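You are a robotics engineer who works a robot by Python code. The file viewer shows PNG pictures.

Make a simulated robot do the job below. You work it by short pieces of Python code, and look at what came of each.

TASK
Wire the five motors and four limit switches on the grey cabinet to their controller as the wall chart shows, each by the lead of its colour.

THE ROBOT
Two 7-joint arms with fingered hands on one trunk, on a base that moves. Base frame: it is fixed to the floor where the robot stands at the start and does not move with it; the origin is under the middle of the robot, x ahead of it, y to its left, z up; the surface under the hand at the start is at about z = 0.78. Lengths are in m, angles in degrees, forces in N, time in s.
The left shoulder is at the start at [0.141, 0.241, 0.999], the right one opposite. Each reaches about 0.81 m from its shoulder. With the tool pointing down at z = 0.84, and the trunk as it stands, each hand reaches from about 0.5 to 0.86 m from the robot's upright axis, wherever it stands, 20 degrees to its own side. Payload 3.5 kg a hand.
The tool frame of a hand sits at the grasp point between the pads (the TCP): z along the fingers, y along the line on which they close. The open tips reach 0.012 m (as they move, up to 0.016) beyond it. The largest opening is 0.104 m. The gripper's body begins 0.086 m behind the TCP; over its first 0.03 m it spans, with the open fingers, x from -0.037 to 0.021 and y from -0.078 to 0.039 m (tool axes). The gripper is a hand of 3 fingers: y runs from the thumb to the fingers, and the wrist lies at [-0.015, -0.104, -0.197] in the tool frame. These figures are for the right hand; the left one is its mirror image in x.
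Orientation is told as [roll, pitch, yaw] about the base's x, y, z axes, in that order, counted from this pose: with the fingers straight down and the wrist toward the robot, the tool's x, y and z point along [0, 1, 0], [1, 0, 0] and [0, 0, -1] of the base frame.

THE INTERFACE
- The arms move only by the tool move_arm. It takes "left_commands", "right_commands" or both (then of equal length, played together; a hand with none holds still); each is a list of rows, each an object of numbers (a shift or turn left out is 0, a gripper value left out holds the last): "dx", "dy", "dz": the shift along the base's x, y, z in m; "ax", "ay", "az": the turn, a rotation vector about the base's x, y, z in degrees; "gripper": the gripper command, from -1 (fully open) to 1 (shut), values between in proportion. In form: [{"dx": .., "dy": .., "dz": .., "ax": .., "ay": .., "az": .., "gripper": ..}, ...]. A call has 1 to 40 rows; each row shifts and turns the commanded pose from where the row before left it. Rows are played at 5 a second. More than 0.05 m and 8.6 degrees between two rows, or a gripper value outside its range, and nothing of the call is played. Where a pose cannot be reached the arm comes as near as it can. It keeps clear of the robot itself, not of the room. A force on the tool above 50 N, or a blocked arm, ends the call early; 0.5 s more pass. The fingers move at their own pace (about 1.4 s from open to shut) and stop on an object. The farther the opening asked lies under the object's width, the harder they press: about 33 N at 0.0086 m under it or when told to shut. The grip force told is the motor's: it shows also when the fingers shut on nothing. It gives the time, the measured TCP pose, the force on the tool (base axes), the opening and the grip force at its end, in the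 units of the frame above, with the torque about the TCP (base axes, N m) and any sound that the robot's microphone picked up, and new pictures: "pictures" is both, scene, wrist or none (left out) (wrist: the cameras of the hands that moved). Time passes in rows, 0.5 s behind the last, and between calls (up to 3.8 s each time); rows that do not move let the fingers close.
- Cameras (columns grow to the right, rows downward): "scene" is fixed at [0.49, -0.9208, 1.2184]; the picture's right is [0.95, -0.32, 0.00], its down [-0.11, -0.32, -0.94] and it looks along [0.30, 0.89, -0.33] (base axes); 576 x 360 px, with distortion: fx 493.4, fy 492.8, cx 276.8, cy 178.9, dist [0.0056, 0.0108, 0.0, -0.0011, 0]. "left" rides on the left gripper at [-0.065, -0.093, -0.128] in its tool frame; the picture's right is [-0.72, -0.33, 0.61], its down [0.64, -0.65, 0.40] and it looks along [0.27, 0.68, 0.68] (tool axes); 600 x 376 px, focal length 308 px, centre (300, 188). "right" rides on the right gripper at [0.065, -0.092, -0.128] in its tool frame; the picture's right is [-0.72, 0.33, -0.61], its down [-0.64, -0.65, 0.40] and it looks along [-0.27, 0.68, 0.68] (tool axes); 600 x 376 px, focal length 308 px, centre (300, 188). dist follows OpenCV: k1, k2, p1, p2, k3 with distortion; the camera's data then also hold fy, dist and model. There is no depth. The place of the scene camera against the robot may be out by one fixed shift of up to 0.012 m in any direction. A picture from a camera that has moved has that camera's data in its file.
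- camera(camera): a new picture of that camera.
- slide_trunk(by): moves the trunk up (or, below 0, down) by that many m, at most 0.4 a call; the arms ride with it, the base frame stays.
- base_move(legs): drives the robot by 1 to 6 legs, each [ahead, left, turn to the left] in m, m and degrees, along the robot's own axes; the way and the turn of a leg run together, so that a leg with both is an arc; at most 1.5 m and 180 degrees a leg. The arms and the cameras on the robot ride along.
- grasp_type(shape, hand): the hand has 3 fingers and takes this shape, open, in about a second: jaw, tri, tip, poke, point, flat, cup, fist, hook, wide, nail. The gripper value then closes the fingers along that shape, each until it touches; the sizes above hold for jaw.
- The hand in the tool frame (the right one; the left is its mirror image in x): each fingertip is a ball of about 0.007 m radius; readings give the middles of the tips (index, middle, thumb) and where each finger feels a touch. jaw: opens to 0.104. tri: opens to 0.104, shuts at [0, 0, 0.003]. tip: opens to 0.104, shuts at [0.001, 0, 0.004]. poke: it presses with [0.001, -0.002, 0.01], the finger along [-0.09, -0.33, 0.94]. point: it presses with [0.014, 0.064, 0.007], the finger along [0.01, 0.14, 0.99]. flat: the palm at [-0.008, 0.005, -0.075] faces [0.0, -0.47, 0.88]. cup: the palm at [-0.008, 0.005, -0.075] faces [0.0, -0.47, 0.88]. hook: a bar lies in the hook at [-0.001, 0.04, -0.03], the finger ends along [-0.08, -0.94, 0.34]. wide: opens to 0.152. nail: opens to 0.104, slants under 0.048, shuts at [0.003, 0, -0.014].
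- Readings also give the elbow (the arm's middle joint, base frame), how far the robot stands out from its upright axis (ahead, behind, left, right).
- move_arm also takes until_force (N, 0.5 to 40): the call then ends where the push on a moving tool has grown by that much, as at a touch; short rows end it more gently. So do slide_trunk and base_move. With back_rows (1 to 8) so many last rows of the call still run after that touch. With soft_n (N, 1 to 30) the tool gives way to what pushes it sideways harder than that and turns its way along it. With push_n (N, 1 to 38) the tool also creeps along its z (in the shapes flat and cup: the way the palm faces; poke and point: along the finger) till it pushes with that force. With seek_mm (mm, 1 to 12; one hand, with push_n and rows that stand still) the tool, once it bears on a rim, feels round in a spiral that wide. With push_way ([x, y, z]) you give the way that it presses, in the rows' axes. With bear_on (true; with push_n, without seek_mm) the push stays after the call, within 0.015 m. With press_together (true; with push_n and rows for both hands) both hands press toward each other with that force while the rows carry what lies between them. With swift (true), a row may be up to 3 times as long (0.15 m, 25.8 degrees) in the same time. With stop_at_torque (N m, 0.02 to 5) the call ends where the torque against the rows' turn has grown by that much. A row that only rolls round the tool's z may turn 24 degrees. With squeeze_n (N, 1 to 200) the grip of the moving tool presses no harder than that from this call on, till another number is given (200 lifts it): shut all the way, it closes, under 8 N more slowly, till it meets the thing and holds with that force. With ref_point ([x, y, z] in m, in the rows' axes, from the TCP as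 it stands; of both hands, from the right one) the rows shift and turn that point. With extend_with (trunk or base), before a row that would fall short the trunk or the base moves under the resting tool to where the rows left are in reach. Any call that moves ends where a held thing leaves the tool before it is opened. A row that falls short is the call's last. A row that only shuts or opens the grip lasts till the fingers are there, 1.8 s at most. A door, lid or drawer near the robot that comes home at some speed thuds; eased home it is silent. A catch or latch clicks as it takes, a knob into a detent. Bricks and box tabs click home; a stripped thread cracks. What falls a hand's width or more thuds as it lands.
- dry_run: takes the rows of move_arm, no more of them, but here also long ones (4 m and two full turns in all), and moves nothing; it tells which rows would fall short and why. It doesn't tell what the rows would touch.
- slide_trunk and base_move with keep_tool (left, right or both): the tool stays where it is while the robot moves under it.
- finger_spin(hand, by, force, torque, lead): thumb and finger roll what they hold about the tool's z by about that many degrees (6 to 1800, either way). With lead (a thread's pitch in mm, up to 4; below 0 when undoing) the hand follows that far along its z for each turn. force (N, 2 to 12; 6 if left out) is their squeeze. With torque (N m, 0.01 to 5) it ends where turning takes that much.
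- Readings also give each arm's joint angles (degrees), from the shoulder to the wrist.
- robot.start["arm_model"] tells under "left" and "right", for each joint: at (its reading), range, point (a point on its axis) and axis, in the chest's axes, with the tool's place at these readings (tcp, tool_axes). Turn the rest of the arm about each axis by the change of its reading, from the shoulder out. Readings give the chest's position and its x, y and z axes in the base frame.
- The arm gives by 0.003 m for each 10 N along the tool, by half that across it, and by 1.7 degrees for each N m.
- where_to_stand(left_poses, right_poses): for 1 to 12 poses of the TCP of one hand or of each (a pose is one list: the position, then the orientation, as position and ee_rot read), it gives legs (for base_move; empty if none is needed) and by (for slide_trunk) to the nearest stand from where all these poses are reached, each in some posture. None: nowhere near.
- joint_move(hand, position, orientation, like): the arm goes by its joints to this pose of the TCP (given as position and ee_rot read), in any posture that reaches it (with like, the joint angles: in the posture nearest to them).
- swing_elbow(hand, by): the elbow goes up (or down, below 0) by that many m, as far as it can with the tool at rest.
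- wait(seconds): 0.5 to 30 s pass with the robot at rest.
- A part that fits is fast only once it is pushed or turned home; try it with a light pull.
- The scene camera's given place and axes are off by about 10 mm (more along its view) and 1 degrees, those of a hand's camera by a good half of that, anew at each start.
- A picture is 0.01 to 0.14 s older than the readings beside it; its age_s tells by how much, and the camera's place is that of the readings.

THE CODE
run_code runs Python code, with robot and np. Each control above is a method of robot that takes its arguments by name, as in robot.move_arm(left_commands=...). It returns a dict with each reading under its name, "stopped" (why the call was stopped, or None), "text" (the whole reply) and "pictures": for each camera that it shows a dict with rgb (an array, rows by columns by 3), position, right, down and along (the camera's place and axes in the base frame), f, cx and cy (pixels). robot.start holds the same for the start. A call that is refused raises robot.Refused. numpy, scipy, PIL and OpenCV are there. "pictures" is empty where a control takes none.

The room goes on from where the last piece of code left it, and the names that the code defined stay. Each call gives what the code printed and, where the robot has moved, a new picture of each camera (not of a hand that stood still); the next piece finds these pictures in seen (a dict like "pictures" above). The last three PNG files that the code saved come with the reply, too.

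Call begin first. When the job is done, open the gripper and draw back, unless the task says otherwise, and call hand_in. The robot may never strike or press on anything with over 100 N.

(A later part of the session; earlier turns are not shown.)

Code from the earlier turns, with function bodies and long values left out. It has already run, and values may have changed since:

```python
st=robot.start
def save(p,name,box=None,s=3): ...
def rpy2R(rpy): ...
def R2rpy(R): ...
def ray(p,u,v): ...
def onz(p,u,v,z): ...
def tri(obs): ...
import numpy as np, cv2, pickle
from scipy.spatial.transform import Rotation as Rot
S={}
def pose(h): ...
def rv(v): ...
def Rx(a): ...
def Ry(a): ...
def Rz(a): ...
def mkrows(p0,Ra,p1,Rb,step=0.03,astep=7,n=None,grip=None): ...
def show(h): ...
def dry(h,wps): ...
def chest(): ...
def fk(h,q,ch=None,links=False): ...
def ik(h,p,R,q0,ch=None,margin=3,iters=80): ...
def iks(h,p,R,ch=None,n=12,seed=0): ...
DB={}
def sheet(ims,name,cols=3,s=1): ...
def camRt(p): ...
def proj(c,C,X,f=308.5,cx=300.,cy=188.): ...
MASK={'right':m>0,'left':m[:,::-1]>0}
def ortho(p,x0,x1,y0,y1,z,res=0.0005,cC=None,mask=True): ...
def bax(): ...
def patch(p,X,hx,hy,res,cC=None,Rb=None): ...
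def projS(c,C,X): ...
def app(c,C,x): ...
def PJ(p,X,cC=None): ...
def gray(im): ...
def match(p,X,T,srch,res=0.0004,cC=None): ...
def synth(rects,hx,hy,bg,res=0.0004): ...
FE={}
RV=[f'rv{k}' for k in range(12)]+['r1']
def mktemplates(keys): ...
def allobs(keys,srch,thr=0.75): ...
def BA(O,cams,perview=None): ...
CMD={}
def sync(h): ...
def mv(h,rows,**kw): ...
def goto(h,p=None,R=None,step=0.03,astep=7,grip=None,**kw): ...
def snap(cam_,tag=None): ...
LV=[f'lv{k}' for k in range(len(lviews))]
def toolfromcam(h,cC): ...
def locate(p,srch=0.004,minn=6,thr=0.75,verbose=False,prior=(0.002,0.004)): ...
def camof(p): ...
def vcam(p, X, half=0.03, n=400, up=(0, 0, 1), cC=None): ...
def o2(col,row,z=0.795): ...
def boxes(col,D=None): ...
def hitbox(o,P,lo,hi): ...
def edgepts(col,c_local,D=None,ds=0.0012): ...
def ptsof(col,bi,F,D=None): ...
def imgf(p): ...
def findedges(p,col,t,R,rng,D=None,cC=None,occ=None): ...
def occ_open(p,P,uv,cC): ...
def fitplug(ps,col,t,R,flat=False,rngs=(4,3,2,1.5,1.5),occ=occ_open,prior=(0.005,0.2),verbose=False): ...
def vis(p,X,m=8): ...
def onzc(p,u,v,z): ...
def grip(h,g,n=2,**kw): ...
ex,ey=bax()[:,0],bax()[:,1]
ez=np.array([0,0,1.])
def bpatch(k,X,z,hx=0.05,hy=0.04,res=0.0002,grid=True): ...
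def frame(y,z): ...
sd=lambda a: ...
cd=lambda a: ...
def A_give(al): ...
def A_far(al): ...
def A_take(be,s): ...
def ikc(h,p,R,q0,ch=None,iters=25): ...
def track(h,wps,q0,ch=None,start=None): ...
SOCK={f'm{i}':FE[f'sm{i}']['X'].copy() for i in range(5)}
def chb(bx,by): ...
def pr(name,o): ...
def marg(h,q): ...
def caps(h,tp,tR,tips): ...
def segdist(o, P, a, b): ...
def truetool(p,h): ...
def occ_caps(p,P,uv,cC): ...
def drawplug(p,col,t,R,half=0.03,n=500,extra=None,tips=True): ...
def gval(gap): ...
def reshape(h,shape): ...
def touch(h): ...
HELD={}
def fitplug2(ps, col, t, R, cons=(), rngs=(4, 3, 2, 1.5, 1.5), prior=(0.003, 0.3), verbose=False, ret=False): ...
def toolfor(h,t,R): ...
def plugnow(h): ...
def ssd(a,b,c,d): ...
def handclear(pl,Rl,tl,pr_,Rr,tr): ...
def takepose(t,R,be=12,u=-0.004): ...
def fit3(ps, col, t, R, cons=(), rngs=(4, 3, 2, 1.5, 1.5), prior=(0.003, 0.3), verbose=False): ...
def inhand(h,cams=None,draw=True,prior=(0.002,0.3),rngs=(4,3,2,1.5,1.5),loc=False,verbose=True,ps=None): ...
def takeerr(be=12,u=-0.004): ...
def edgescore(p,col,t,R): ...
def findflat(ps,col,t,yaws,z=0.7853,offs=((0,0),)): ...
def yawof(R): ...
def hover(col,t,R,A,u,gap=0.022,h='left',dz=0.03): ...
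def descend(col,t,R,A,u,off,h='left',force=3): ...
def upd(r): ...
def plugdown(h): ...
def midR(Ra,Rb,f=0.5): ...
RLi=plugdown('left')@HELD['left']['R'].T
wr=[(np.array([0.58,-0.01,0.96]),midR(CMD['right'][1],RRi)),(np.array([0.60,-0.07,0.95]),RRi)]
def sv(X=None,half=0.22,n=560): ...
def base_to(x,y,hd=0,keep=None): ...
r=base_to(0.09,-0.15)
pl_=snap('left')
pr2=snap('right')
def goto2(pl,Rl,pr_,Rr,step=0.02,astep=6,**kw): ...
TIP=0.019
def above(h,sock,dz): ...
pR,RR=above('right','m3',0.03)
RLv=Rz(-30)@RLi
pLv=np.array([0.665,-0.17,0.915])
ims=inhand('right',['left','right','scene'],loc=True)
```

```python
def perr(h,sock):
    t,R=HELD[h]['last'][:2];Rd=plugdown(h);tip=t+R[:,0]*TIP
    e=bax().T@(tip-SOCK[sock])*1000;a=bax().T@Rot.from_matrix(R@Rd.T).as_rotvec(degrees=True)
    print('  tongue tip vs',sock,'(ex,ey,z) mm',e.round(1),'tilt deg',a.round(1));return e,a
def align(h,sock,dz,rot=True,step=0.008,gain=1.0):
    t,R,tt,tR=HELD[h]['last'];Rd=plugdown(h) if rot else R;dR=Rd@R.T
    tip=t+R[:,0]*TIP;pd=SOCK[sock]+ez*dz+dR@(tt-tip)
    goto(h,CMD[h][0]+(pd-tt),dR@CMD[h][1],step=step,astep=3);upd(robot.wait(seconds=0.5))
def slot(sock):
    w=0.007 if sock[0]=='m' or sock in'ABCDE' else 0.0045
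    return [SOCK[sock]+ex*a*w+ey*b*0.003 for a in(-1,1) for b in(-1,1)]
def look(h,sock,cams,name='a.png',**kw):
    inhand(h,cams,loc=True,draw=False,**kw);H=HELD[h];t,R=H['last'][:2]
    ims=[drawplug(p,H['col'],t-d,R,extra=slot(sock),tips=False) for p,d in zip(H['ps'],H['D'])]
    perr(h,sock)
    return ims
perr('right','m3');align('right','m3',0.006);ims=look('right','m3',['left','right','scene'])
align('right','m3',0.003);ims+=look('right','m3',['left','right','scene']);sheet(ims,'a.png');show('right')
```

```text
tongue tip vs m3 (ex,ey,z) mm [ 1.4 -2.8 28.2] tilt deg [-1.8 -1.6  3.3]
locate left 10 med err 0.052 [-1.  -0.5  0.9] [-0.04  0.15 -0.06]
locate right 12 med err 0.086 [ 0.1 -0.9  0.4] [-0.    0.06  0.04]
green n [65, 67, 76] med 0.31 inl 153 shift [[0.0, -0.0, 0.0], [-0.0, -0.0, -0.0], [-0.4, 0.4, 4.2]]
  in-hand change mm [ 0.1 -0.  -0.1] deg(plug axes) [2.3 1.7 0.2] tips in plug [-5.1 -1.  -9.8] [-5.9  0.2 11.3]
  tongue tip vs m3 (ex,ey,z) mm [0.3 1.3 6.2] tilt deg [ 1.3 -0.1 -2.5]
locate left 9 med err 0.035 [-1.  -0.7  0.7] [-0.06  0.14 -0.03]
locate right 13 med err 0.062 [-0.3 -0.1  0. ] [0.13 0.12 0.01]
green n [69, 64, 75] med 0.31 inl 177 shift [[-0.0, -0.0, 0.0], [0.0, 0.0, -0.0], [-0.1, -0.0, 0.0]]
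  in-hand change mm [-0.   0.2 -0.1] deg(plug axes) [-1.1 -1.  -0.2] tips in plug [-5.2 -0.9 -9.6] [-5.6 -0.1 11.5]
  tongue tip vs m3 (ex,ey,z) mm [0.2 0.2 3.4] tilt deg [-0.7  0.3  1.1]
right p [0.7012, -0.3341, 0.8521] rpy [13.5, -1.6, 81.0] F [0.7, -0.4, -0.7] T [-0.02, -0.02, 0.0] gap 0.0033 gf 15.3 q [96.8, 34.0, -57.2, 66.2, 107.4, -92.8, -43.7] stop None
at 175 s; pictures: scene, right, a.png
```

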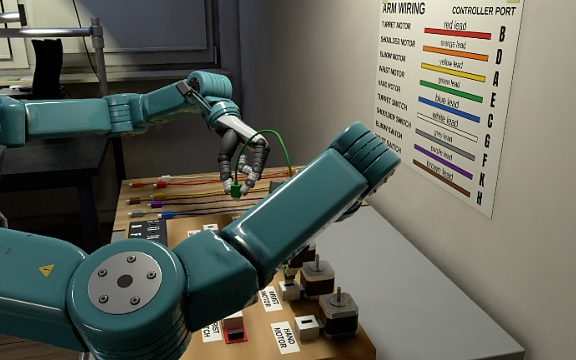

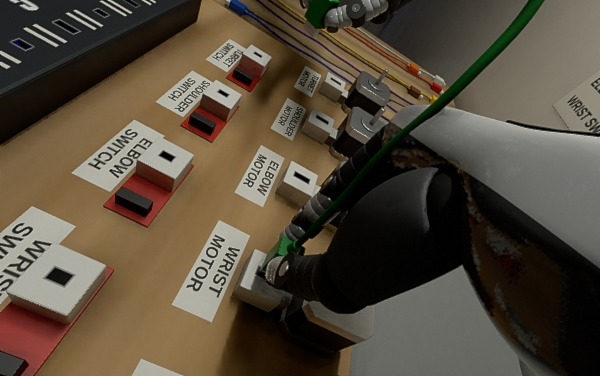

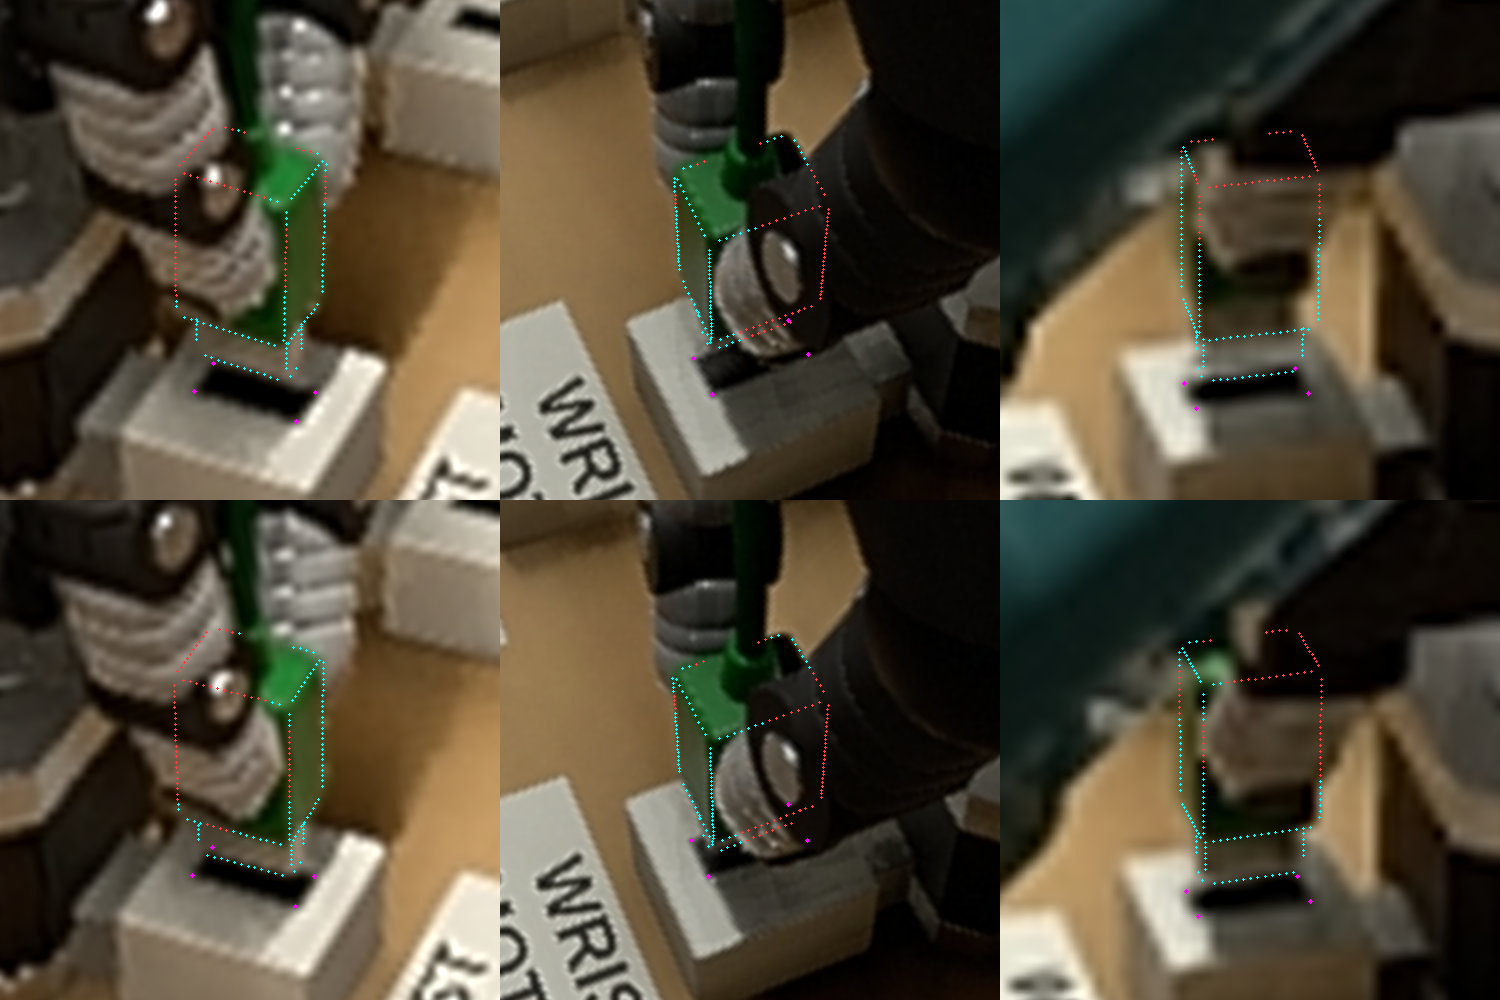

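```python
r=mv('right',[dict(dz=-0.001)]*13,until_force=4);show('right');print([k for k in r if 'sound' in k or 'heard' in k],r['text'][-400:])
ims=look('right','m3',['left','right','scene']);sheet(ims,'a.png')
```

```text
right p [0.7022, -0.3343, 0.8474] rpy [13.5, -1.6, 81.0] F [0.0, 0.3, 0.8] T [-0.02, -0.01, -0.01] gap 0.0033 gf 15.1 q [96.1, 34.1, -57.1, 66.2, 107.1, -92.5, -44.1] stop stopped in row 8 (right hand): the force on the tool changed by as much as was asked; the commanded pose now lies on the row's line, as far along as the tool got
[] (down, up): [-0.104, 0.65]
robot x, y, heading: [0.0918, -0.1517, 0.1]
stands out: [0.704, 0.24, 0.451, 0.464]
chest position: [0.213, -0.1538, 1.009]
chest axes: [[0.9424, -0.0002, -0.3345], [0.0002, 1.0, -0.0001], [0.3345, 0.0, 0.9424]]
stopped in row 8 (right hand): the force on the tool changed by as much as was asked; the commanded pose now lies on the row's line, as far along as the tool got
locate left 9 med err 0.025 [-1.1 -0.7  0.7] [-0.06  0.13 -0.02]
locate right 12 med err 0.059 [ 0.4 -0.1 -0.1] [0.05 0.08 0.01]
green n [71, 62, 80] med 0.22 inl 176 shift [[-0.0, -0.0, -0.0], [0.0, 0.0, 0.0], [-0.1, -0.2, -0.2]]
  in-hand change mm [-0.  -0.  -0.1] deg(plug axes) [ 0.1 -0.3  0.7] tips in plug [-5.2 -0.9 -9.6] [-5.5 -0.1 11.6]
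  tongue tip vs m3 (ex,ey,z) mm [ 0.7 -0.4 -1.9] tilt deg [-1.  -0.4  1. ]
at 177 s; pictures: scene, right, a.png
```

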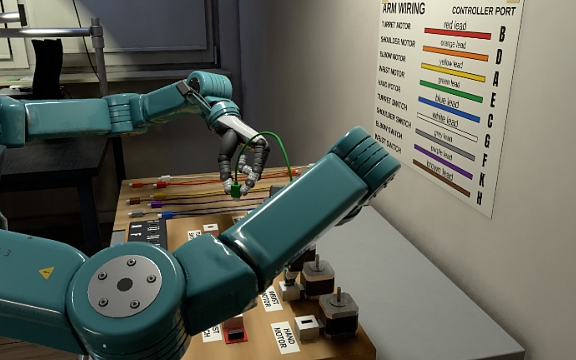

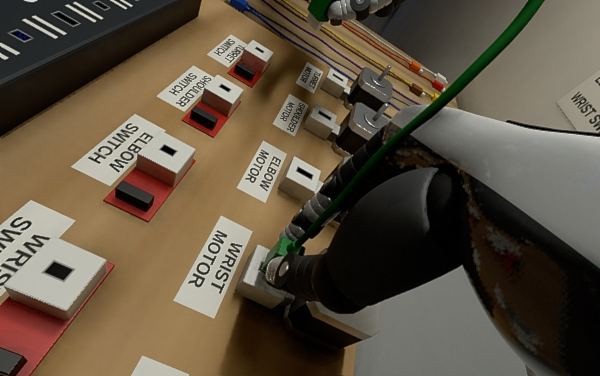

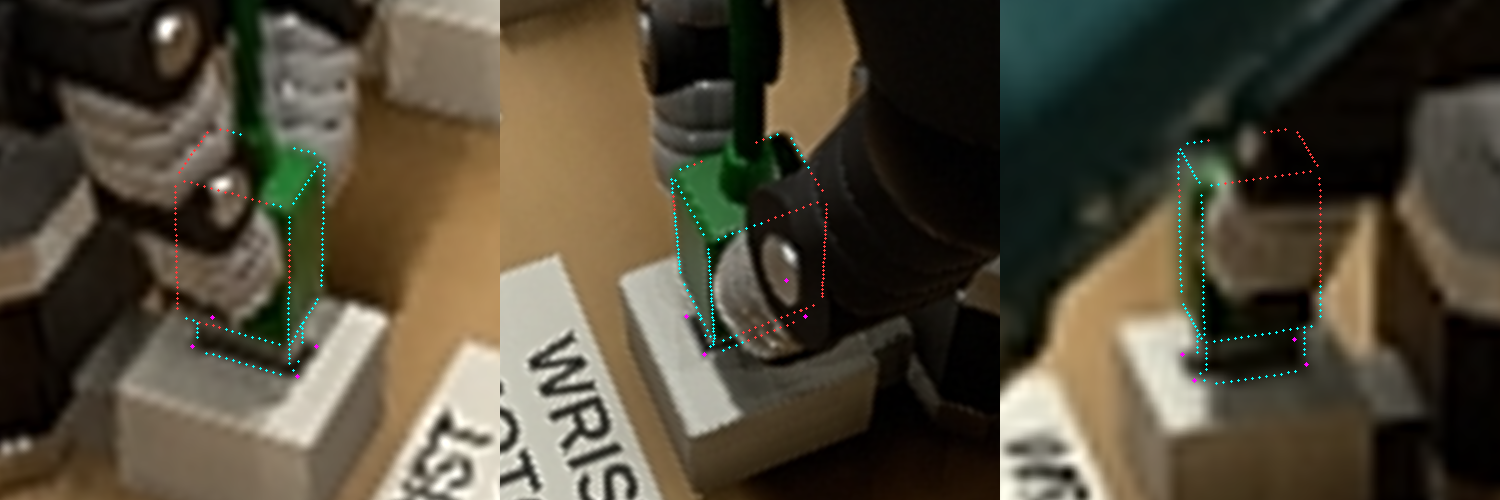

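```python
known=set(st.keys())|{'left_touch','right_touch'}
def extra(r):
    x={k:v for k,v in r.items() if k not in known}
    if x:print('  extra',x)
r=mv('right',[dict(dz=-0.001)]*10,until_force=10);show('right');extra(r)
ims=look('right','m3',['left','right','scene']);sheet(ims,'a.png')
```

```text
right p [0.7013, -0.3336, 0.8418] rpy [13.6, -1.6, 81.0] F [-1.6, 0.5, -1.8] T [0.02, 0.02, 0.01] gap 0.0023 gf 15.2 q [95.6, 33.9, -57.0, 66.0, 106.7, -92.3, -44.4] stop stopped in row 10 (right hand): the force on the tool changed by as much as was asked; the commanded pose now lies on the row's line, as far along as the tool got
  extra {"right joints allow a turn about the tool's z of": [190.0, -30.0], 'stopped in row 10 (right hand)': "the force on the tool changed by as much as was asked; the commanded pose now lies on the row's line, as far along as the tool got"}
locate left 9 med err 0.033 [-1.1 -0.6  0.8] [-0.05  0.15 -0.04]
locate right 12 med err 0.06 [-0.1 -0.2  0.3] [ 0.04  0.04 -0.03]
green n [56, 65, 70] med 0.36 inl 129 shift [[0.0, -0.0, 0.0], [0.0, 0.0, -0.0], [-0.3, 0.1, 0.0]]
  in-hand change mm [ 0.4 -0.4  0.6] deg(plug axes) [ 0.9 -0.4 -2. ] tips in plug [-5.7 -0.7 -9.8] [-5.9  0.5 11.3]
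  tongue tip vs m3 (ex,ey,z) mm [ 0.  -0.5 -7.1] tilt deg [-1.4  1.6  0. ]
at 180 s; pictures: scene, right, a.png
```

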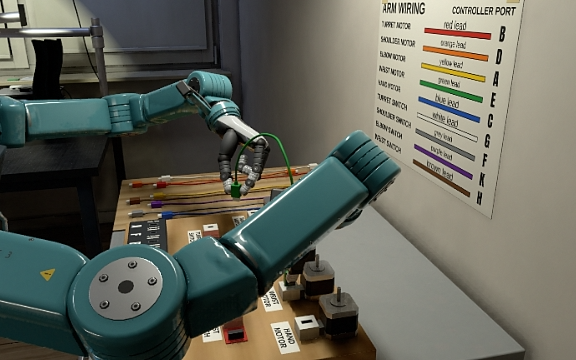

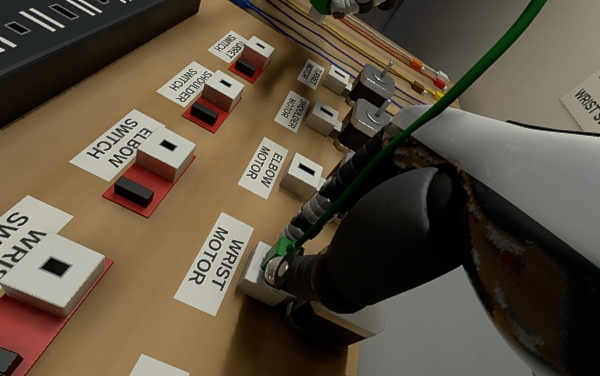

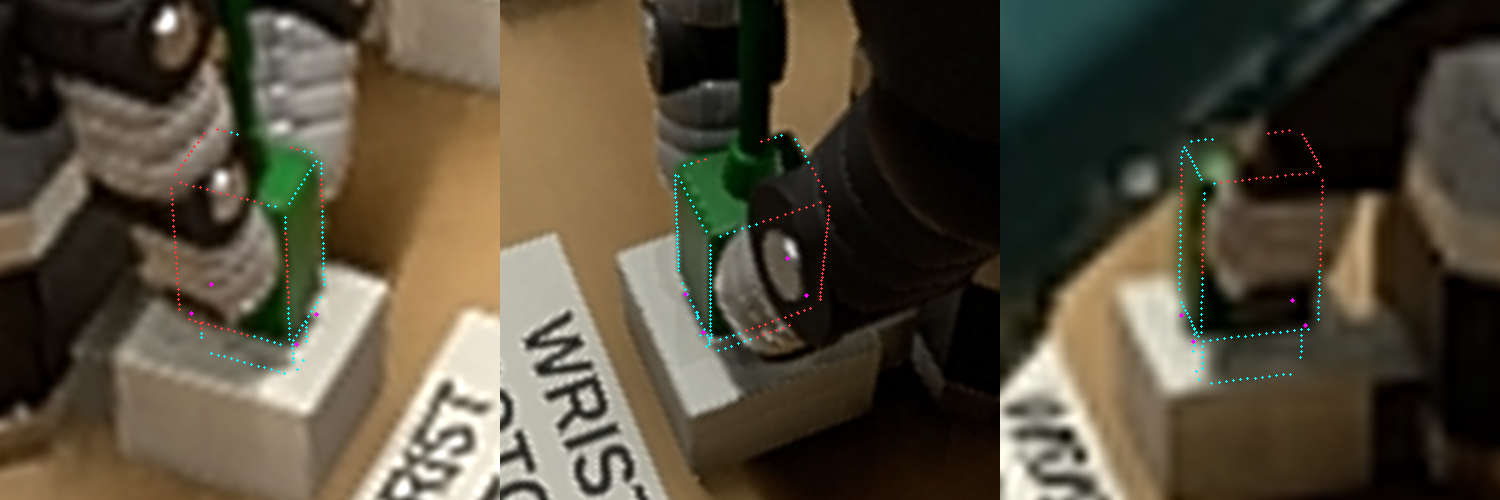

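```python
def extra(r):
    x={k:v for k,v in r.items() if k not in known and 'allow a turn' not in k and not k.startswith('stopped in')}
    if x:print('  extra',x)
r=mv('right',[dict(dz=-0.0007)]*12,until_force=14);show('right');extra(r);print(S['right_fingertips'])
ims=look('right','m3',['left','right','scene']);sheet(ims,'a.png')
```

```text
resync right [0.6 0.4 7.3] [ 0.0675 -0.2131 -0.0058]
right p [0.7019, -0.3332, 0.8407] rpy [13.4, -1.7, 81.0] F [-0.7, -0.9, 9.3] T [-0.04, 0.0, -0.02] gap 0.0023 gf 14.6 q [95.2, 33.9, -56.8, 66.0, 106.5, -92.0, -44.7] stop None
  extra {'heard': 'snap'}
[[0.0004, 0.007, 0.005], [-0.008, -0.0019, -0.0592], [-0.0014, -0.0129, 0.0032]]
locate left 10 med err 0.048 [ 0.9 -1.1  0.5] [0.02 0.04 0.03]
locate right 11 med err 0.067 [ 0.1 -0.6  0.4] [-0.09  0.09 -0.08]
green n [59, 66, 70] med 0.32 inl 149 shift [[-0.0, -0.0, 0.0], [0.0, 0.0, -0.0], [-0.4, -0.0, -0.2]]
  in-hand change mm [ 0.4  0.  -1.1] deg(plug axes) [-0.3 -0.1 -0.5] tips in plug [-4.4  0.1 -8.8] [-4.7  0.5 11.2]
  tongue tip vs m3 (ex,ey,z) mm [-0.  -0.3 -8.1] tilt deg [-1.4  2.   0.3]
at 182 s; pictures: scene, a.png
```

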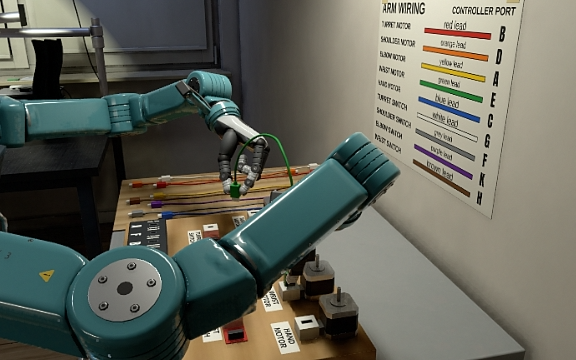

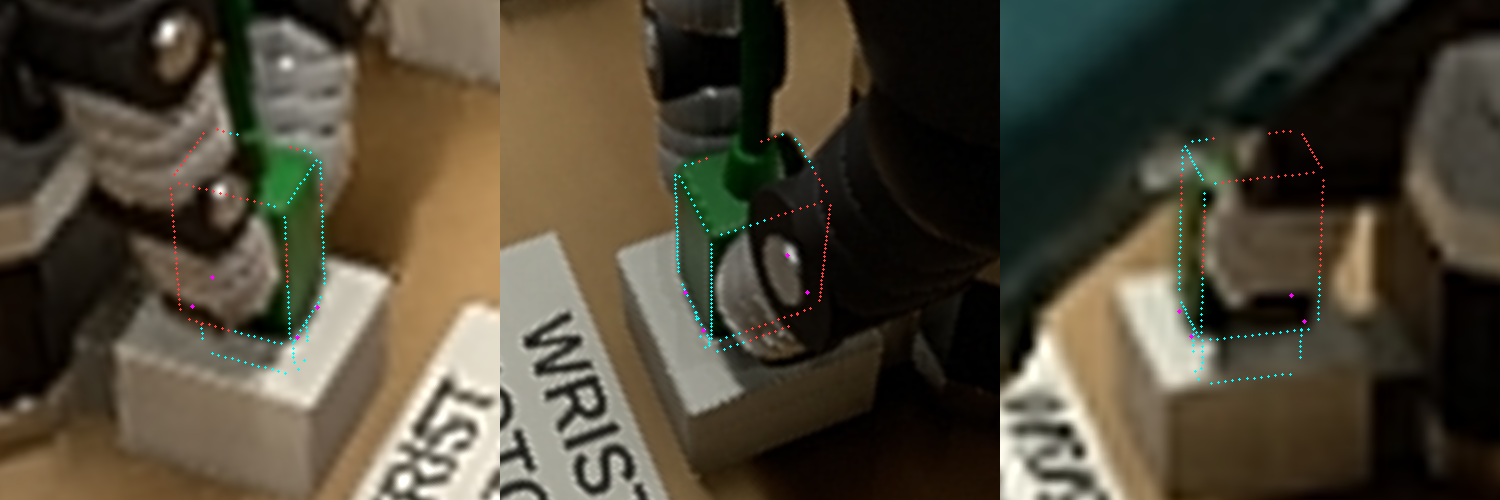

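```python
def mv(h,rows,**kw):
    r=upd(robot.move_arm(**{h+'_commands':rows},**kw));extra(r)
    p,R=CMD[h];p=p.copy()
    for w in rows:
        p=p+np.array([w.get(k,0) for k in('dx','dy','dz')]);R=rv([w.get(k,0) for k in('ax','ay','az')])@R
    pm,Rm=pose(h);F=np.linalg.norm(S[h+'_contact_force'])
    far=np.linalg.norm(pm-p)>0.006+0.001*F*(F>3) or np.degrees(Rot.from_matrix(Rm@R.T).magnitude())>2.5
    if r['stopped'] or far or any(k in kw for k in('push_n','soft_n')):
        if far and not r['stopped']: print('  resync',h,(pm-p)*1000,Rot.from_matrix(Rm@R.T).as_rotvec(degrees=True))
        sync(h)
    else: CMD[h]=(p,R)
    return r
r=upd(robot.move_arm(right_commands=[dict(dz=0.002)]*3));show('right');sync('right')
mv('right',[dict(gripper=gval(0.020)),dict()]);show('right');HELD.pop('right')
goto('right',CMD['right'][0]+[0,0,0.035],step=0.008,until_force=6);show('right')
goto('right',CMD['right'][0]+ex*0.03+[0,0,0.02],step=0.01,until_force=6);show('right')
p=snap('left');save(p,'a.png',s=2.5)
```

```text
right p [0.7022, -0.3341, 0.8409] rpy [13.5, -1.6, 81.0] F [-0.1, 2.4, 0.0] T [0.04, -0.01, -0.01] gap 0.0018 gf 14.6 q [95.3, 34.1, -56.7, 66.3, 106.5, -92.2, -44.5] stop None
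  extra {'left_mean force': [0.08, 0.09, -0.21], 'right_mean force': [-0.06, 0.79, 0.27]}
right p [0.7006, -0.3351, 0.8412] rpy [13.5, -1.6, 81.0] F [0.6, 0.6, -0.3] T [-0.03, 0.05, 0.02] gap 0.021 gf 0.2 q [95.2, 34.1, -56.7, 66.3, 106.5, -92.2, -44.5] stop None
right p [0.7027, -0.334, 0.876] rpy [13.5, -1.6, 81.0] F [0.3, 0.0, -0.4] T [-0.01, -0.01, 0.03] gap 0.0205 gf 0.2 q [98.9, 33.1, -55.5, 65.0, 107.2, -95.4, -42.2] stop None
right p [0.7323, -0.3376, 0.8963] rpy [13.2, -1.6, 81.1] F [0.2, 0.1, -0.3] T [0.05, 0.0, 0.02] gap 0.0205 gf 0.0 q [105.0, 26.1, -56.2, 48.5, 105.2, -99.6, -49.4] stop None
at 188 s; pictures: scene, right, a.png
```

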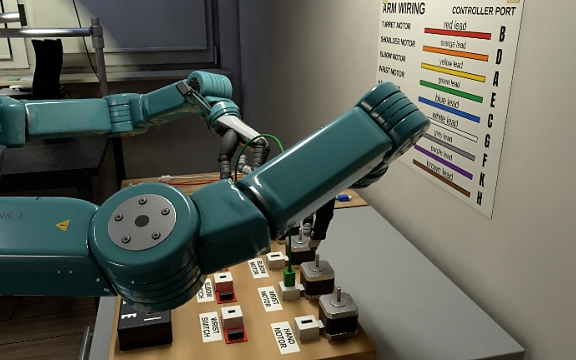

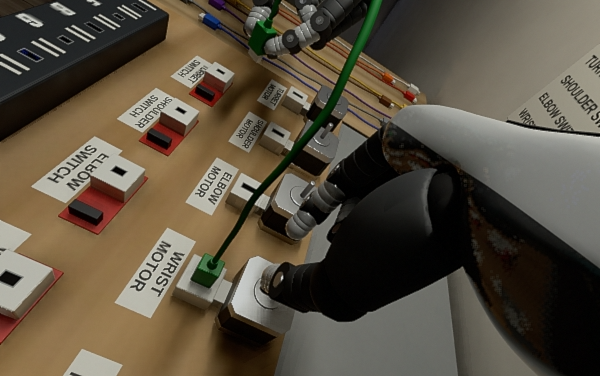

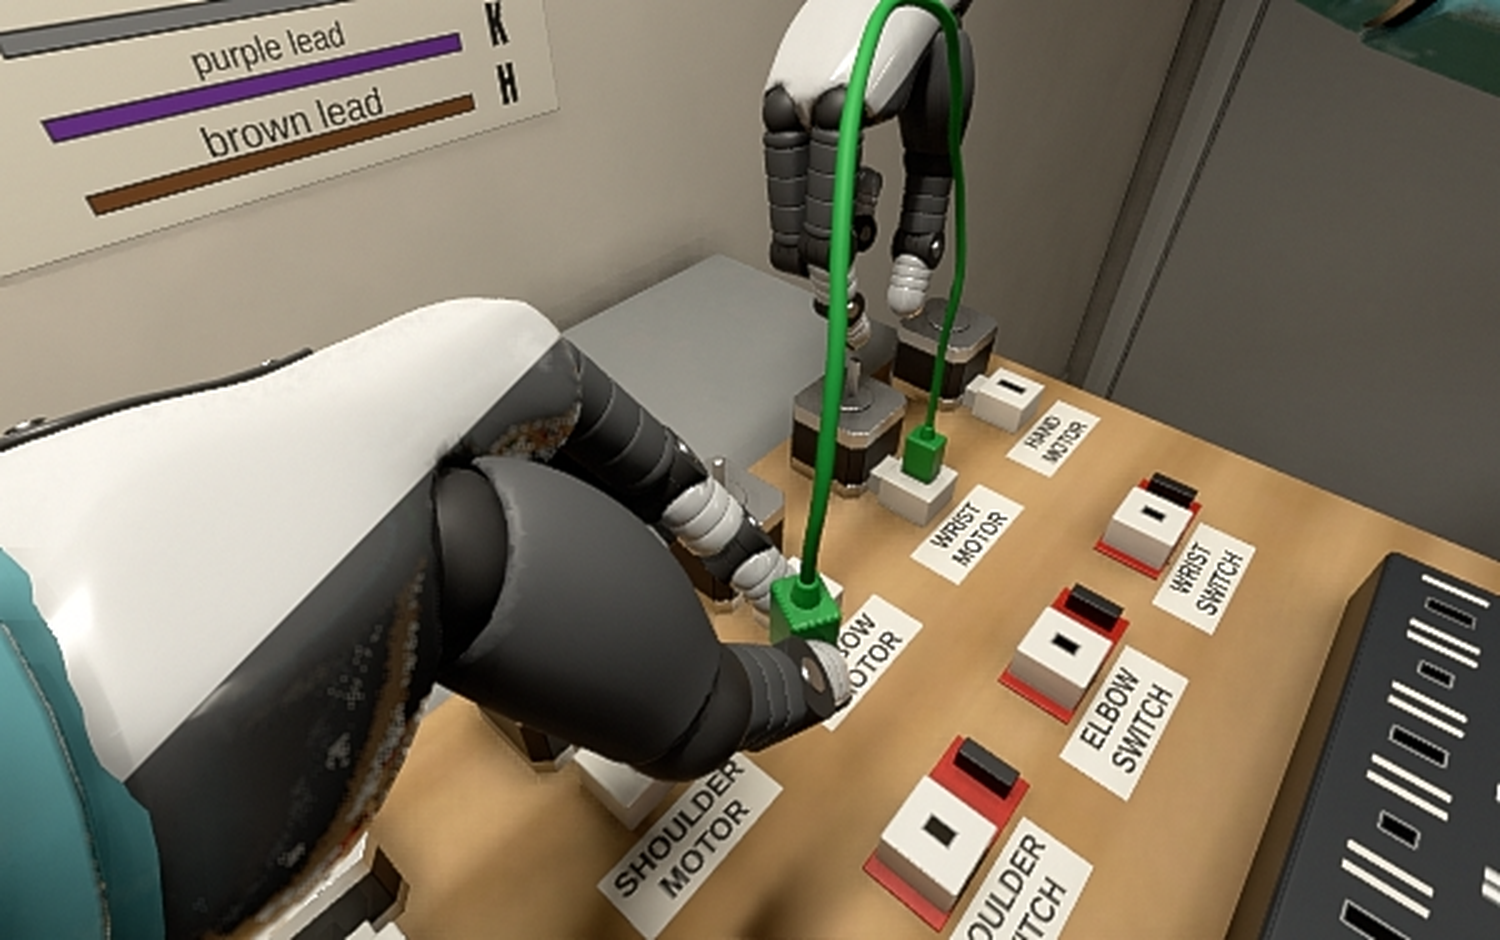

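```python
known|={'left_mean force','right_mean force'}
ims=inhand('left',['left','right','scene'],loc=True);sheet(ims,'a.png')
pE,RE=above('left','E',0.0);print(R2rpy(RE))
def chb(bx,by):
    c,C=chest();b=S['robot x, y, heading'];return c+[bx-b[0],by-b[1],0],C
for bx,by in((0.09,-0.15),(0.0,-0.15),(0,-0.25),(-0.04,-0.3),(0.0,-0.35)):
    o=track('left',[(above('left',n,0.0)) for n in'EC'],S['left_joint angles'],chb(bx,by));pr(str((bx,by))+'E',o[0]);pr('   C',o[1])
print(dry('right',[([0.70,-0.50,0.98],CMD['right'][1]),([0.55,-0.58,1.0],rpy2R([-20,0,45]))]))
```

```text
locate left 9 med err 0.037 [-1.2 -0.1 -0.2] [-0.12  0.05  0.02]
locate right 14 med err 0.044 [-0.5  0.4 -0.7] [ 0.02  0.09 -0.01]
green n [46, 96, 50] med 0.29 inl 141 shift [[-0.0, -0.0, -0.0], [0.0, 0.0, 0.0], [-1.4, 0.2, 0.1]]
  in-hand change mm [0.5 1.  2.1] deg(plug axes) [-1.2 -0.6  1.8] tips in plug [ -1.2 -11.4   2. ] [ 0.1 13.5  3.7]
[-42.03    -2.9015  -5.5645]
   (0.09, -0.15)E [ 94.  -4. -83. 118.  27. -85. 123.] 0.0001 0.0001
      C [ 91.  24. -77. 140.  32. -82. 118.] 0.0001 0.0001
   (0.0, -0.15)E [ 96.   1. -80. 104.  33. -70. 112.] 0.0002 0.0002
      C [ 92.  27. -75. 124.  39. -67. 105.] 0.0001 0.0001
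   (0, -0.25)E [ 94.  20. -78. 121.  36. -69. 110.] 0.0 0.0
      C [ 91.  48. -72. 132.  48. -57.  97.] 0.0001 0.0001
   (-0.04, -0.3)E [ 94.  29. -76. 119.  43. -61. 102.] 0.0 0.0
      C [ 91.  55. -71. 124.  59. -48.  83.] 0.0001 0.0001
   (0.0, -0.35)E [ 92.  41. -74. 132.  43. -62. 103.] 0.0002 0.0002
      C [ 89.  69. -70. 133.  65. -43.  79.] 0.0001 0.0001
every row is in reach
right fingertips at the last pose, as now bent (base frame): [[0.563, -0.568, 0.996], [0.542, -0.577, 1.047], [0.538, -0.593, 0.997]]
at 188 s; pictures: scene, a.png
```

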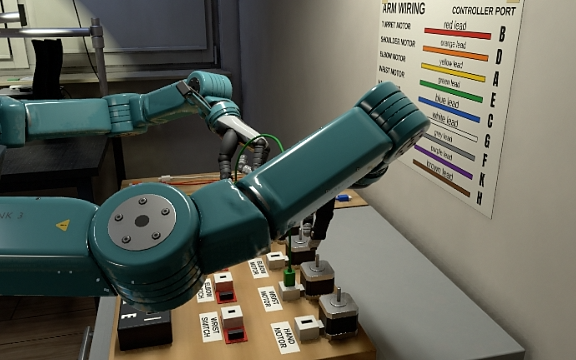

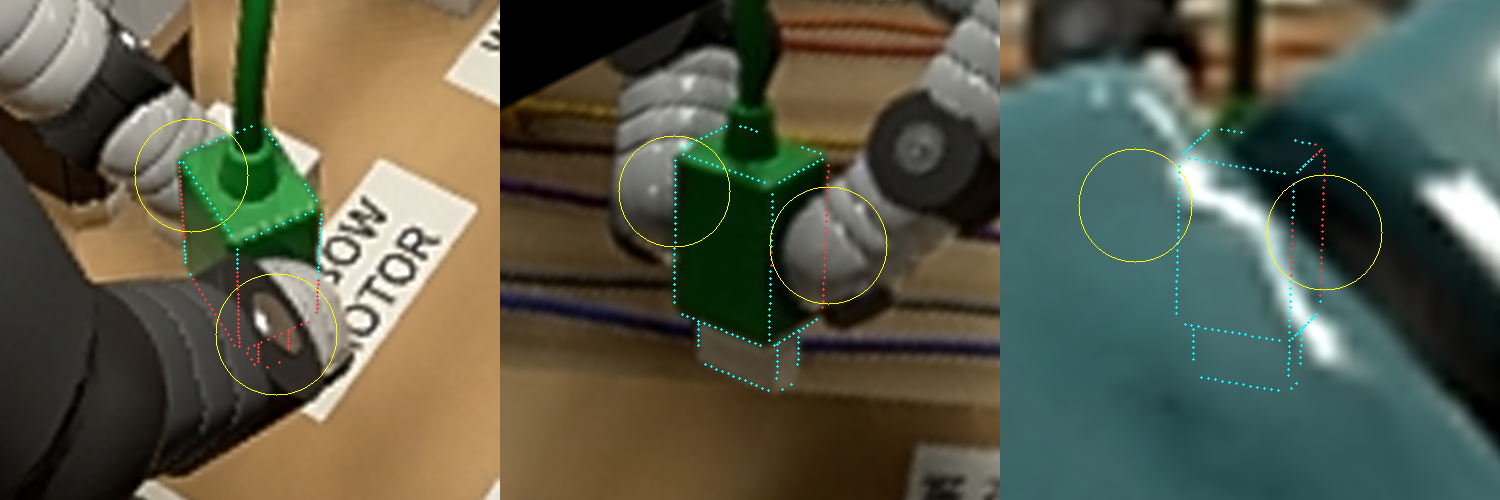

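```python
def occ_caps(p,P,uv,cC):
    o=np.zeros(len(P),bool)
    for h in('left','right'):
        key='caps_'+h
        if key not in p:
            L=caps(h,*truetool(p,h),p[h+'_tips'])
            if p['cam']==h:L=L[:-1]
            elif 'chest' in p:
                pts=fk(h,p[h+'_q'],p['chest'],True)[2];L+=[(pts[1],pts[3],.06),(pts[3],pts[5],.055)]
            p[key]=L
        for a,b,r in p[key]: o|=segdist(cC[0],P,a,b)<r+0.0003
    return o
def parkR():
    b=S['robot x, y, heading'];return np.array([b[0]+0.40,b[1]-0.48,0.92]),rpy2R([0,0,0])
w=[([0.70,-0.50,0.98],CMD['right'][1]),([0.58,-0.60,0.98],rpy2R([0,0,40])),parkR()]
print(dry('right',w))
for p_,R_ in w:goto('right',p_,R_)
show('right')
r=base_to(0.0,-0.25,keep='left');show('left');show('right')
```

```text
every row is in reach
right fingertips at the last pose, as now bent (base frame): [[0.509, -0.631, 0.916], [0.488, -0.64, 0.967], [0.474, -0.631, 0.917]]
  resync right [ 0.6  1.5 -5.8] [-0.0508 -0.5634 -0.3014]
right p [0.4941, -0.6346, 0.9217] rpy [0.1, 0.0, -0.1] F [-0.6, -0.5, 0.3] T [0.0, 0.02, -0.01] gap 0.0205 gf 0.1 q [124.4, 112.1, -73.4, 124.1, 94.5, -81.8, 13.0] stop None
base [-0.0007, -0.2488, -0.2] None
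left p [0.6653, -0.1684, 0.9137] rpy [-41.6, -1.2, -34.3] F [0.3, -0.4, 0.1] T [-0.02, 0.04, 0.04] gap 0.0109 gf 6.4 q [100.6, 30.2, -60.1, 65.9, 108.9, -69.3, 9.7] stop None
right p [0.4006, -0.7316, 0.9219] rpy [0.1, 0.1, 0.0] F [-0.5, -0.6, 0.0] T [-0.01, -0.04, 0.0] gap 0.0205 gf 0.0 q [124.4, 112.0, -73.2, 124.0, 94.7, -82.0, 12.8] stop None
at 198 s; pictures: scene, right
```

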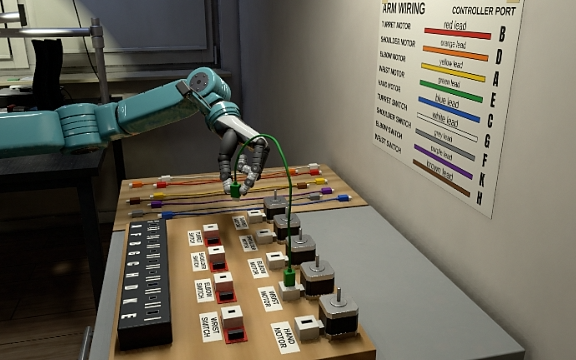

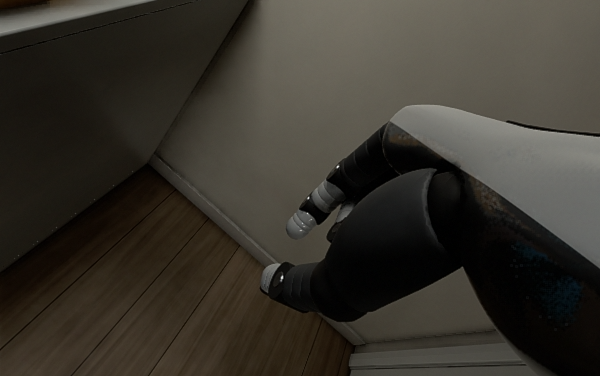

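```python
mv('left',[dict(gripper=1.0),dict(),dict()],squeeze_n=26);show('left');print(S['left_fingertips'],touch('left'))
pE,RE=above('left','E',0.025)
print(dry('left',[([0.55,-0.24,0.92],RE),(pE,RE),(pE-[0,0,0.035],RE)]))
goto('left',[0.55,-0.24,0.92],RE,step=0.02);goto('left',pE,RE,step=0.02);upd(robot.wait(seconds=0.5));show('left')
ims=look('left','E',['left','scene']);sheet(ims,'a.png',cols=2)
```

```text
left p [0.6653, -0.1683, 0.9136] rpy [-41.6, -1.2, -34.3] F [0.1, 0.7, -0.4] T [0.01, -0.01, 0.0] gap 0.0111 gf 12.2 q [100.6, 30.2, -60.1, 65.9, 108.9, -69.3, 9.7] stop None
[[-0.0021, 0.0121, 0.0039], [0.0079, -0.0031, -0.0583], [-0.0001, -0.0128, 0.0018]] [[-0.0021, 0.0074, 0.0039], None, [-0.0012, -0.0071, 0.0028]]
every row is in reach
left fingertips at the last pose, as now bent (base frame): [[0.52, -0.368, 0.849], [0.508, -0.318, 0.888], [0.496, -0.363, 0.848]]
left p [0.5066, -0.3634, 0.8866] rpy [-41.9, -3.0, -5.7] F [0.3, -0.1, 0.2] T [-0.01, -0.05, 0.03] gap 0.0103 gf 11.9 q [99.8, 18.7, -76.6, 121.0, 41.0, -70.8, 111.3] stop None
few 0
green n [40, 98] med 0.22 inl 125 shift [[0.0, -0.1, -0.3], [0.0, 0.5, 1.6]]
  in-hand change mm [-0.7 -0.7 -1.3] deg(plug axes) [ 1.7 -0.4 -1.2] tips in plug [  0.5 -11.1   2.5] [-0.5 12.4  1.6]
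  tongue tip vs E (ex,ey,z) mm [-1.  -0.6 29.4] tilt deg [ 0.5 -1.4 -1.7]
at 203 s; pictures: scene, left, a.png
```

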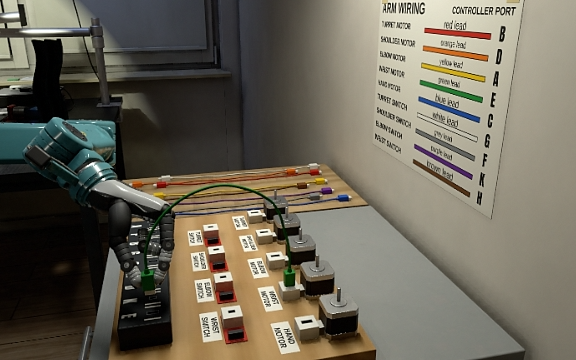

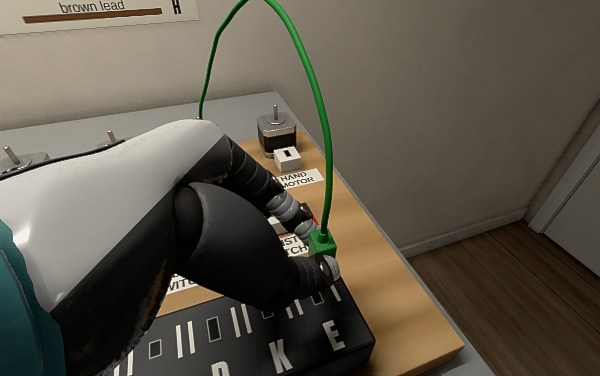

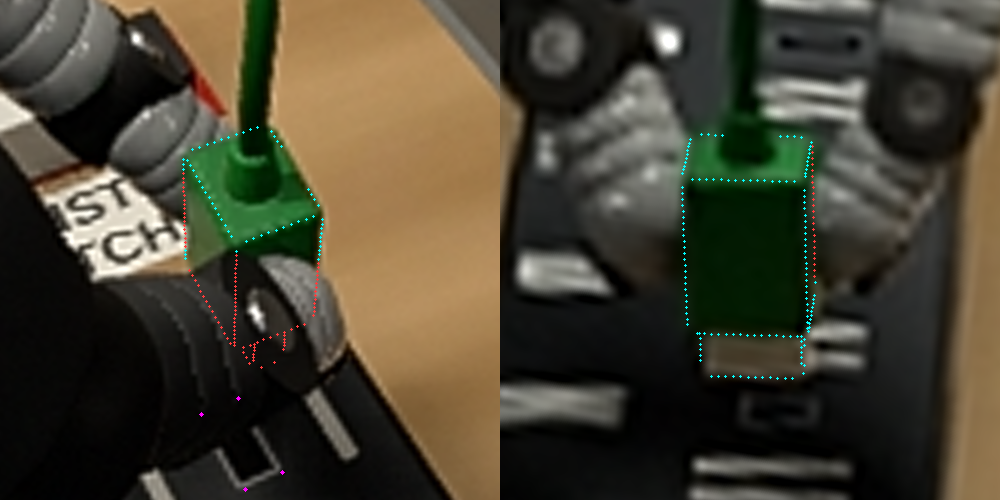

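```python
MASK_OPEN=dict(MASK)
m=np.zeros((376,600),np.uint8);cv2.fillPoly(m,[np.array([(0,165),(100,148),(190,116),(225,126),(242,143),(284,175),(315,215),(338,232),(343,285),(302,307),(265,320),(177,282),(128,376),(0,376)])],1);MASK['left']=m>0
m=np.zeros((376,600),np.uint8);cv2.fillPoly(m,[np.array([(600,123),(410,100),(383,112),(333,172),(283,222),(258,268),(268,293),(328,314),(370,318),(463,278),(538,376),(600,376)])],1);MASK['right']=m>0
_locate=locate
def locate(p,verbose=False,**kw):
    a=dict(minn=3,prior=(0.0008,0.0012),thr=0.8);a.update(kw);return _locate(p,verbose=verbose,**a)
src=open('lib8.py').read().replace("(0.001 if p['cam']=='scene' else 0.0005)","(0.0002 if p['cam']=='scene' else 0.0005)");open('lib8.py','w').write(src);exec(src)
ims=look('left','E',['left','scene'])
align('left','E',0.007);ims=look('left','E',['left','scene'])
align('left','E',0.003);ims+=look('left','E',['left','scene']);sheet(ims,'a.png',cols=2);show('left')
```

```text
locate left 3 med err 0.063 [ 1.1  0.7 -0.9] [-0.17  0.   -0.07]
green n [38, 97] med 0.27 inl 119 shift [[-0.0, -0.0, -0.0], [0.1, 0.0, 0.1]]
  in-hand change mm [0.6 1.1 1.6] deg(plug axes) [ 1.1 -0.8 -0.3] tips in plug [ -0.9 -10.    3.3] [-2.1 13.5  2. ]
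  tongue tip vs E (ex,ey,z) mm [-0.6 -1.6 28.4] tilt deg [ 1.3 -1.6 -2.7]
few 1
green n [39, 99] med 0.22 inl 121 shift [[0.1, -0.1, -0.2], [-0.0, 0.0, 0.0]]
  in-hand change mm [-0.4 -0.4 -0.9] deg(plug axes) [-0.8  1.  -0.5] tips in plug [  0.  -10.4   2.9] [-1.4 13.1  1.8]
  tongue tip vs E (ex,ey,z) mm [1.6 1.5 5.6] tilt deg [-1.2 -0.3  0.7]
few 1
green n [42, 100] med 0.27 inl 121 shift [[0.7, -0.0, -0.0], [-0.1, 0.0, 0.0]]
  in-hand change mm [-0.8 -0.4 -0.3] deg(plug axes) [-4.3  1.6  3.1] tips in plug [  0.1 -11.1   2.4] [-0.2 13.1  2.4]
  tongue tip vs E (ex,ey,z) mm [-1.7 -1.8  3.5] tilt deg [-1.5  2.9  4.5]
left p [0.5073, -0.3627, 0.8609] rpy [-42.0, -1.0, -3.3] F [0.3, -0.5, 0.5] T [0.02, -0.01, 0.02] gap 0.0103 gf 11.6 q [96.5, 18.5, -78.0, 120.8, 37.8, -71.5, 113.4] stop None
at 206 s; pictures: scene, left, a.png
```

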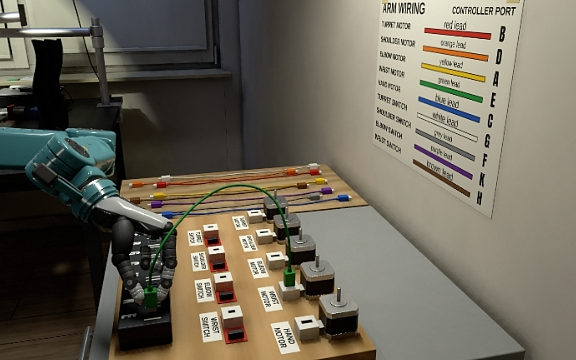

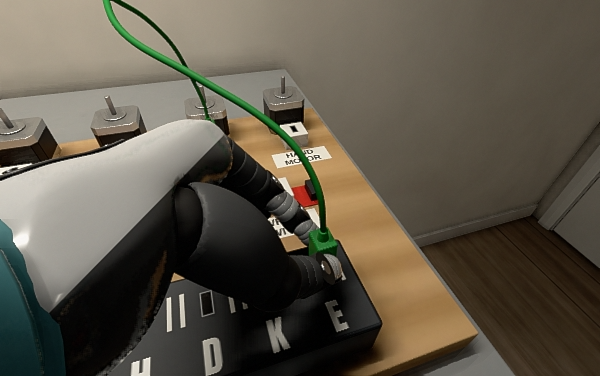

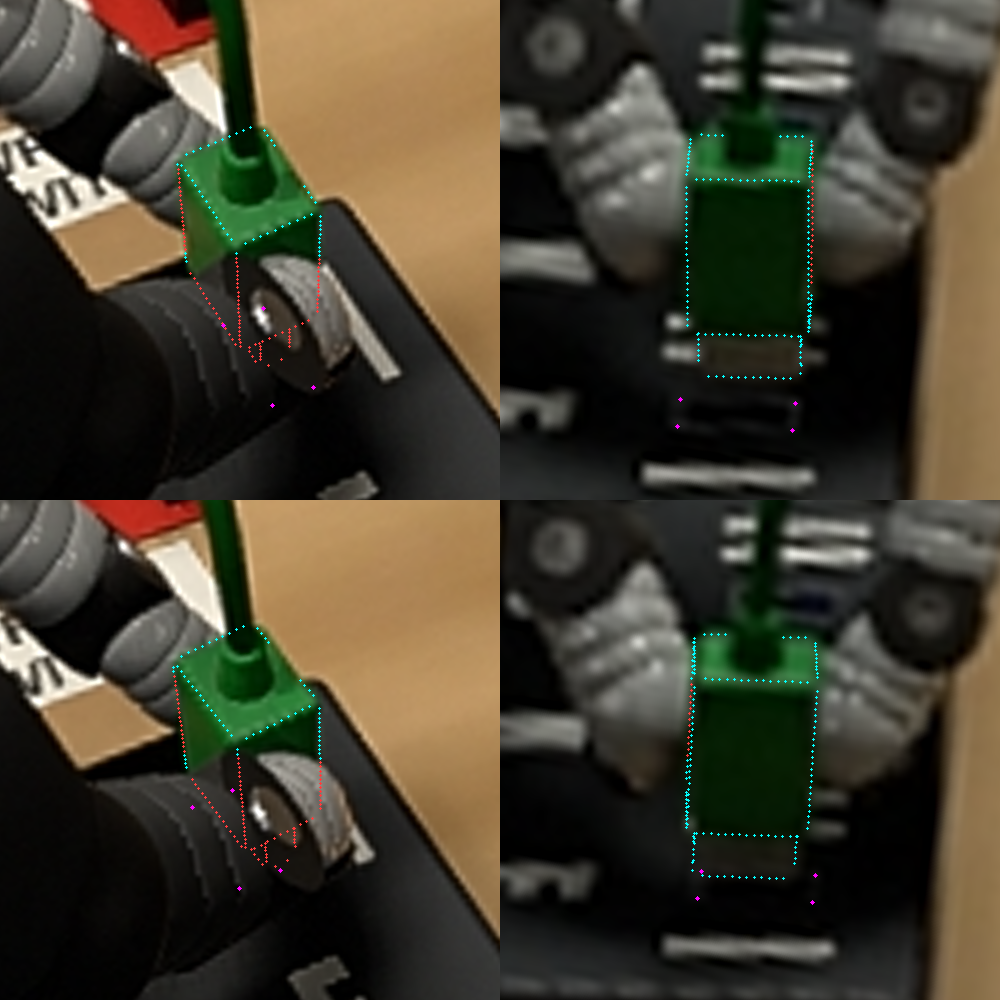

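```python
for i,n in enumerate('AFBGCHDKE'):
    X=SOCK[n]-0.029*ex;FE[f'le{i}']=dict(X=X,h=(0.0115,0.008),kind='img')
for n in list(FE):
    if n[:2] in('lm','ls'):
        for j,dy in enumerate((0.012,-0.012)):FE[n[:1]+'h'+n[1:]+str(j)]=dict(X=FE[n]['X']+dy*ey,h=(0.012,0.012),kind='img')
_M=dict(MASK);MASK.update(MASK_OPEN);mktemplates(RV+LV);MASK.update(_M)
for i,sg in((0,1),(8,-1)):
    FE[f'el{i}']=dict(X=SOCK['AFBGCHDKE'[i]]+sg*0.0134*ey,h=(0.014,0.005),kind='syn',T=synth([(0,0,0.020,0.003,200)],0.014,0.005,40))
ims=[np.repeat(FE[f'le{i}']['T'].astype(np.uint8)[...,None],3,2) for i in range(9)];sheet(ims,'b.png',cols=9,s=3)
for k in('rv2','rv0','lv1','lv7'):
    for n in('el0','el8'):
        r=match(DB[k],FE[n]['X'],FE[n]['T'],0.003)
        if r:print(k,n,bax().T@(onzc(DB[k],*r[0],0.8366)-FE[n]['X'])*1000,r[1])
ims=look('left','E',['left','scene']);sheet(ims,'a.png',cols=2)
```

```text
rv2 el8 [ 0.0252 -0.0505 -0.0122] 0.9797479510307312
lv1 el0 [ 0.0008  0.1276 -0.0069] 0.9681459665298462
lv7 el8 [ 0.0183 -0.0806 -0.0122] 0.9896889925003052
few 1
green n [41, 102] med 0.28 inl 121 shift [[0.6, -0.1, -0.0], [-0.1, 0.0, 0.0]]
  in-hand change mm [0.  0.  0.1] deg(plug axes) [ 0.  -0.3  0.1] tips in plug [  0.  -11.    2.4] [-0.3 13.1  2.4]
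  tongue tip vs E (ex,ey,z) mm [-1.7 -1.7  3.5] tilt deg [-1.2  3.   4.5]
at 206 s; pictures: b.png, a.png
```

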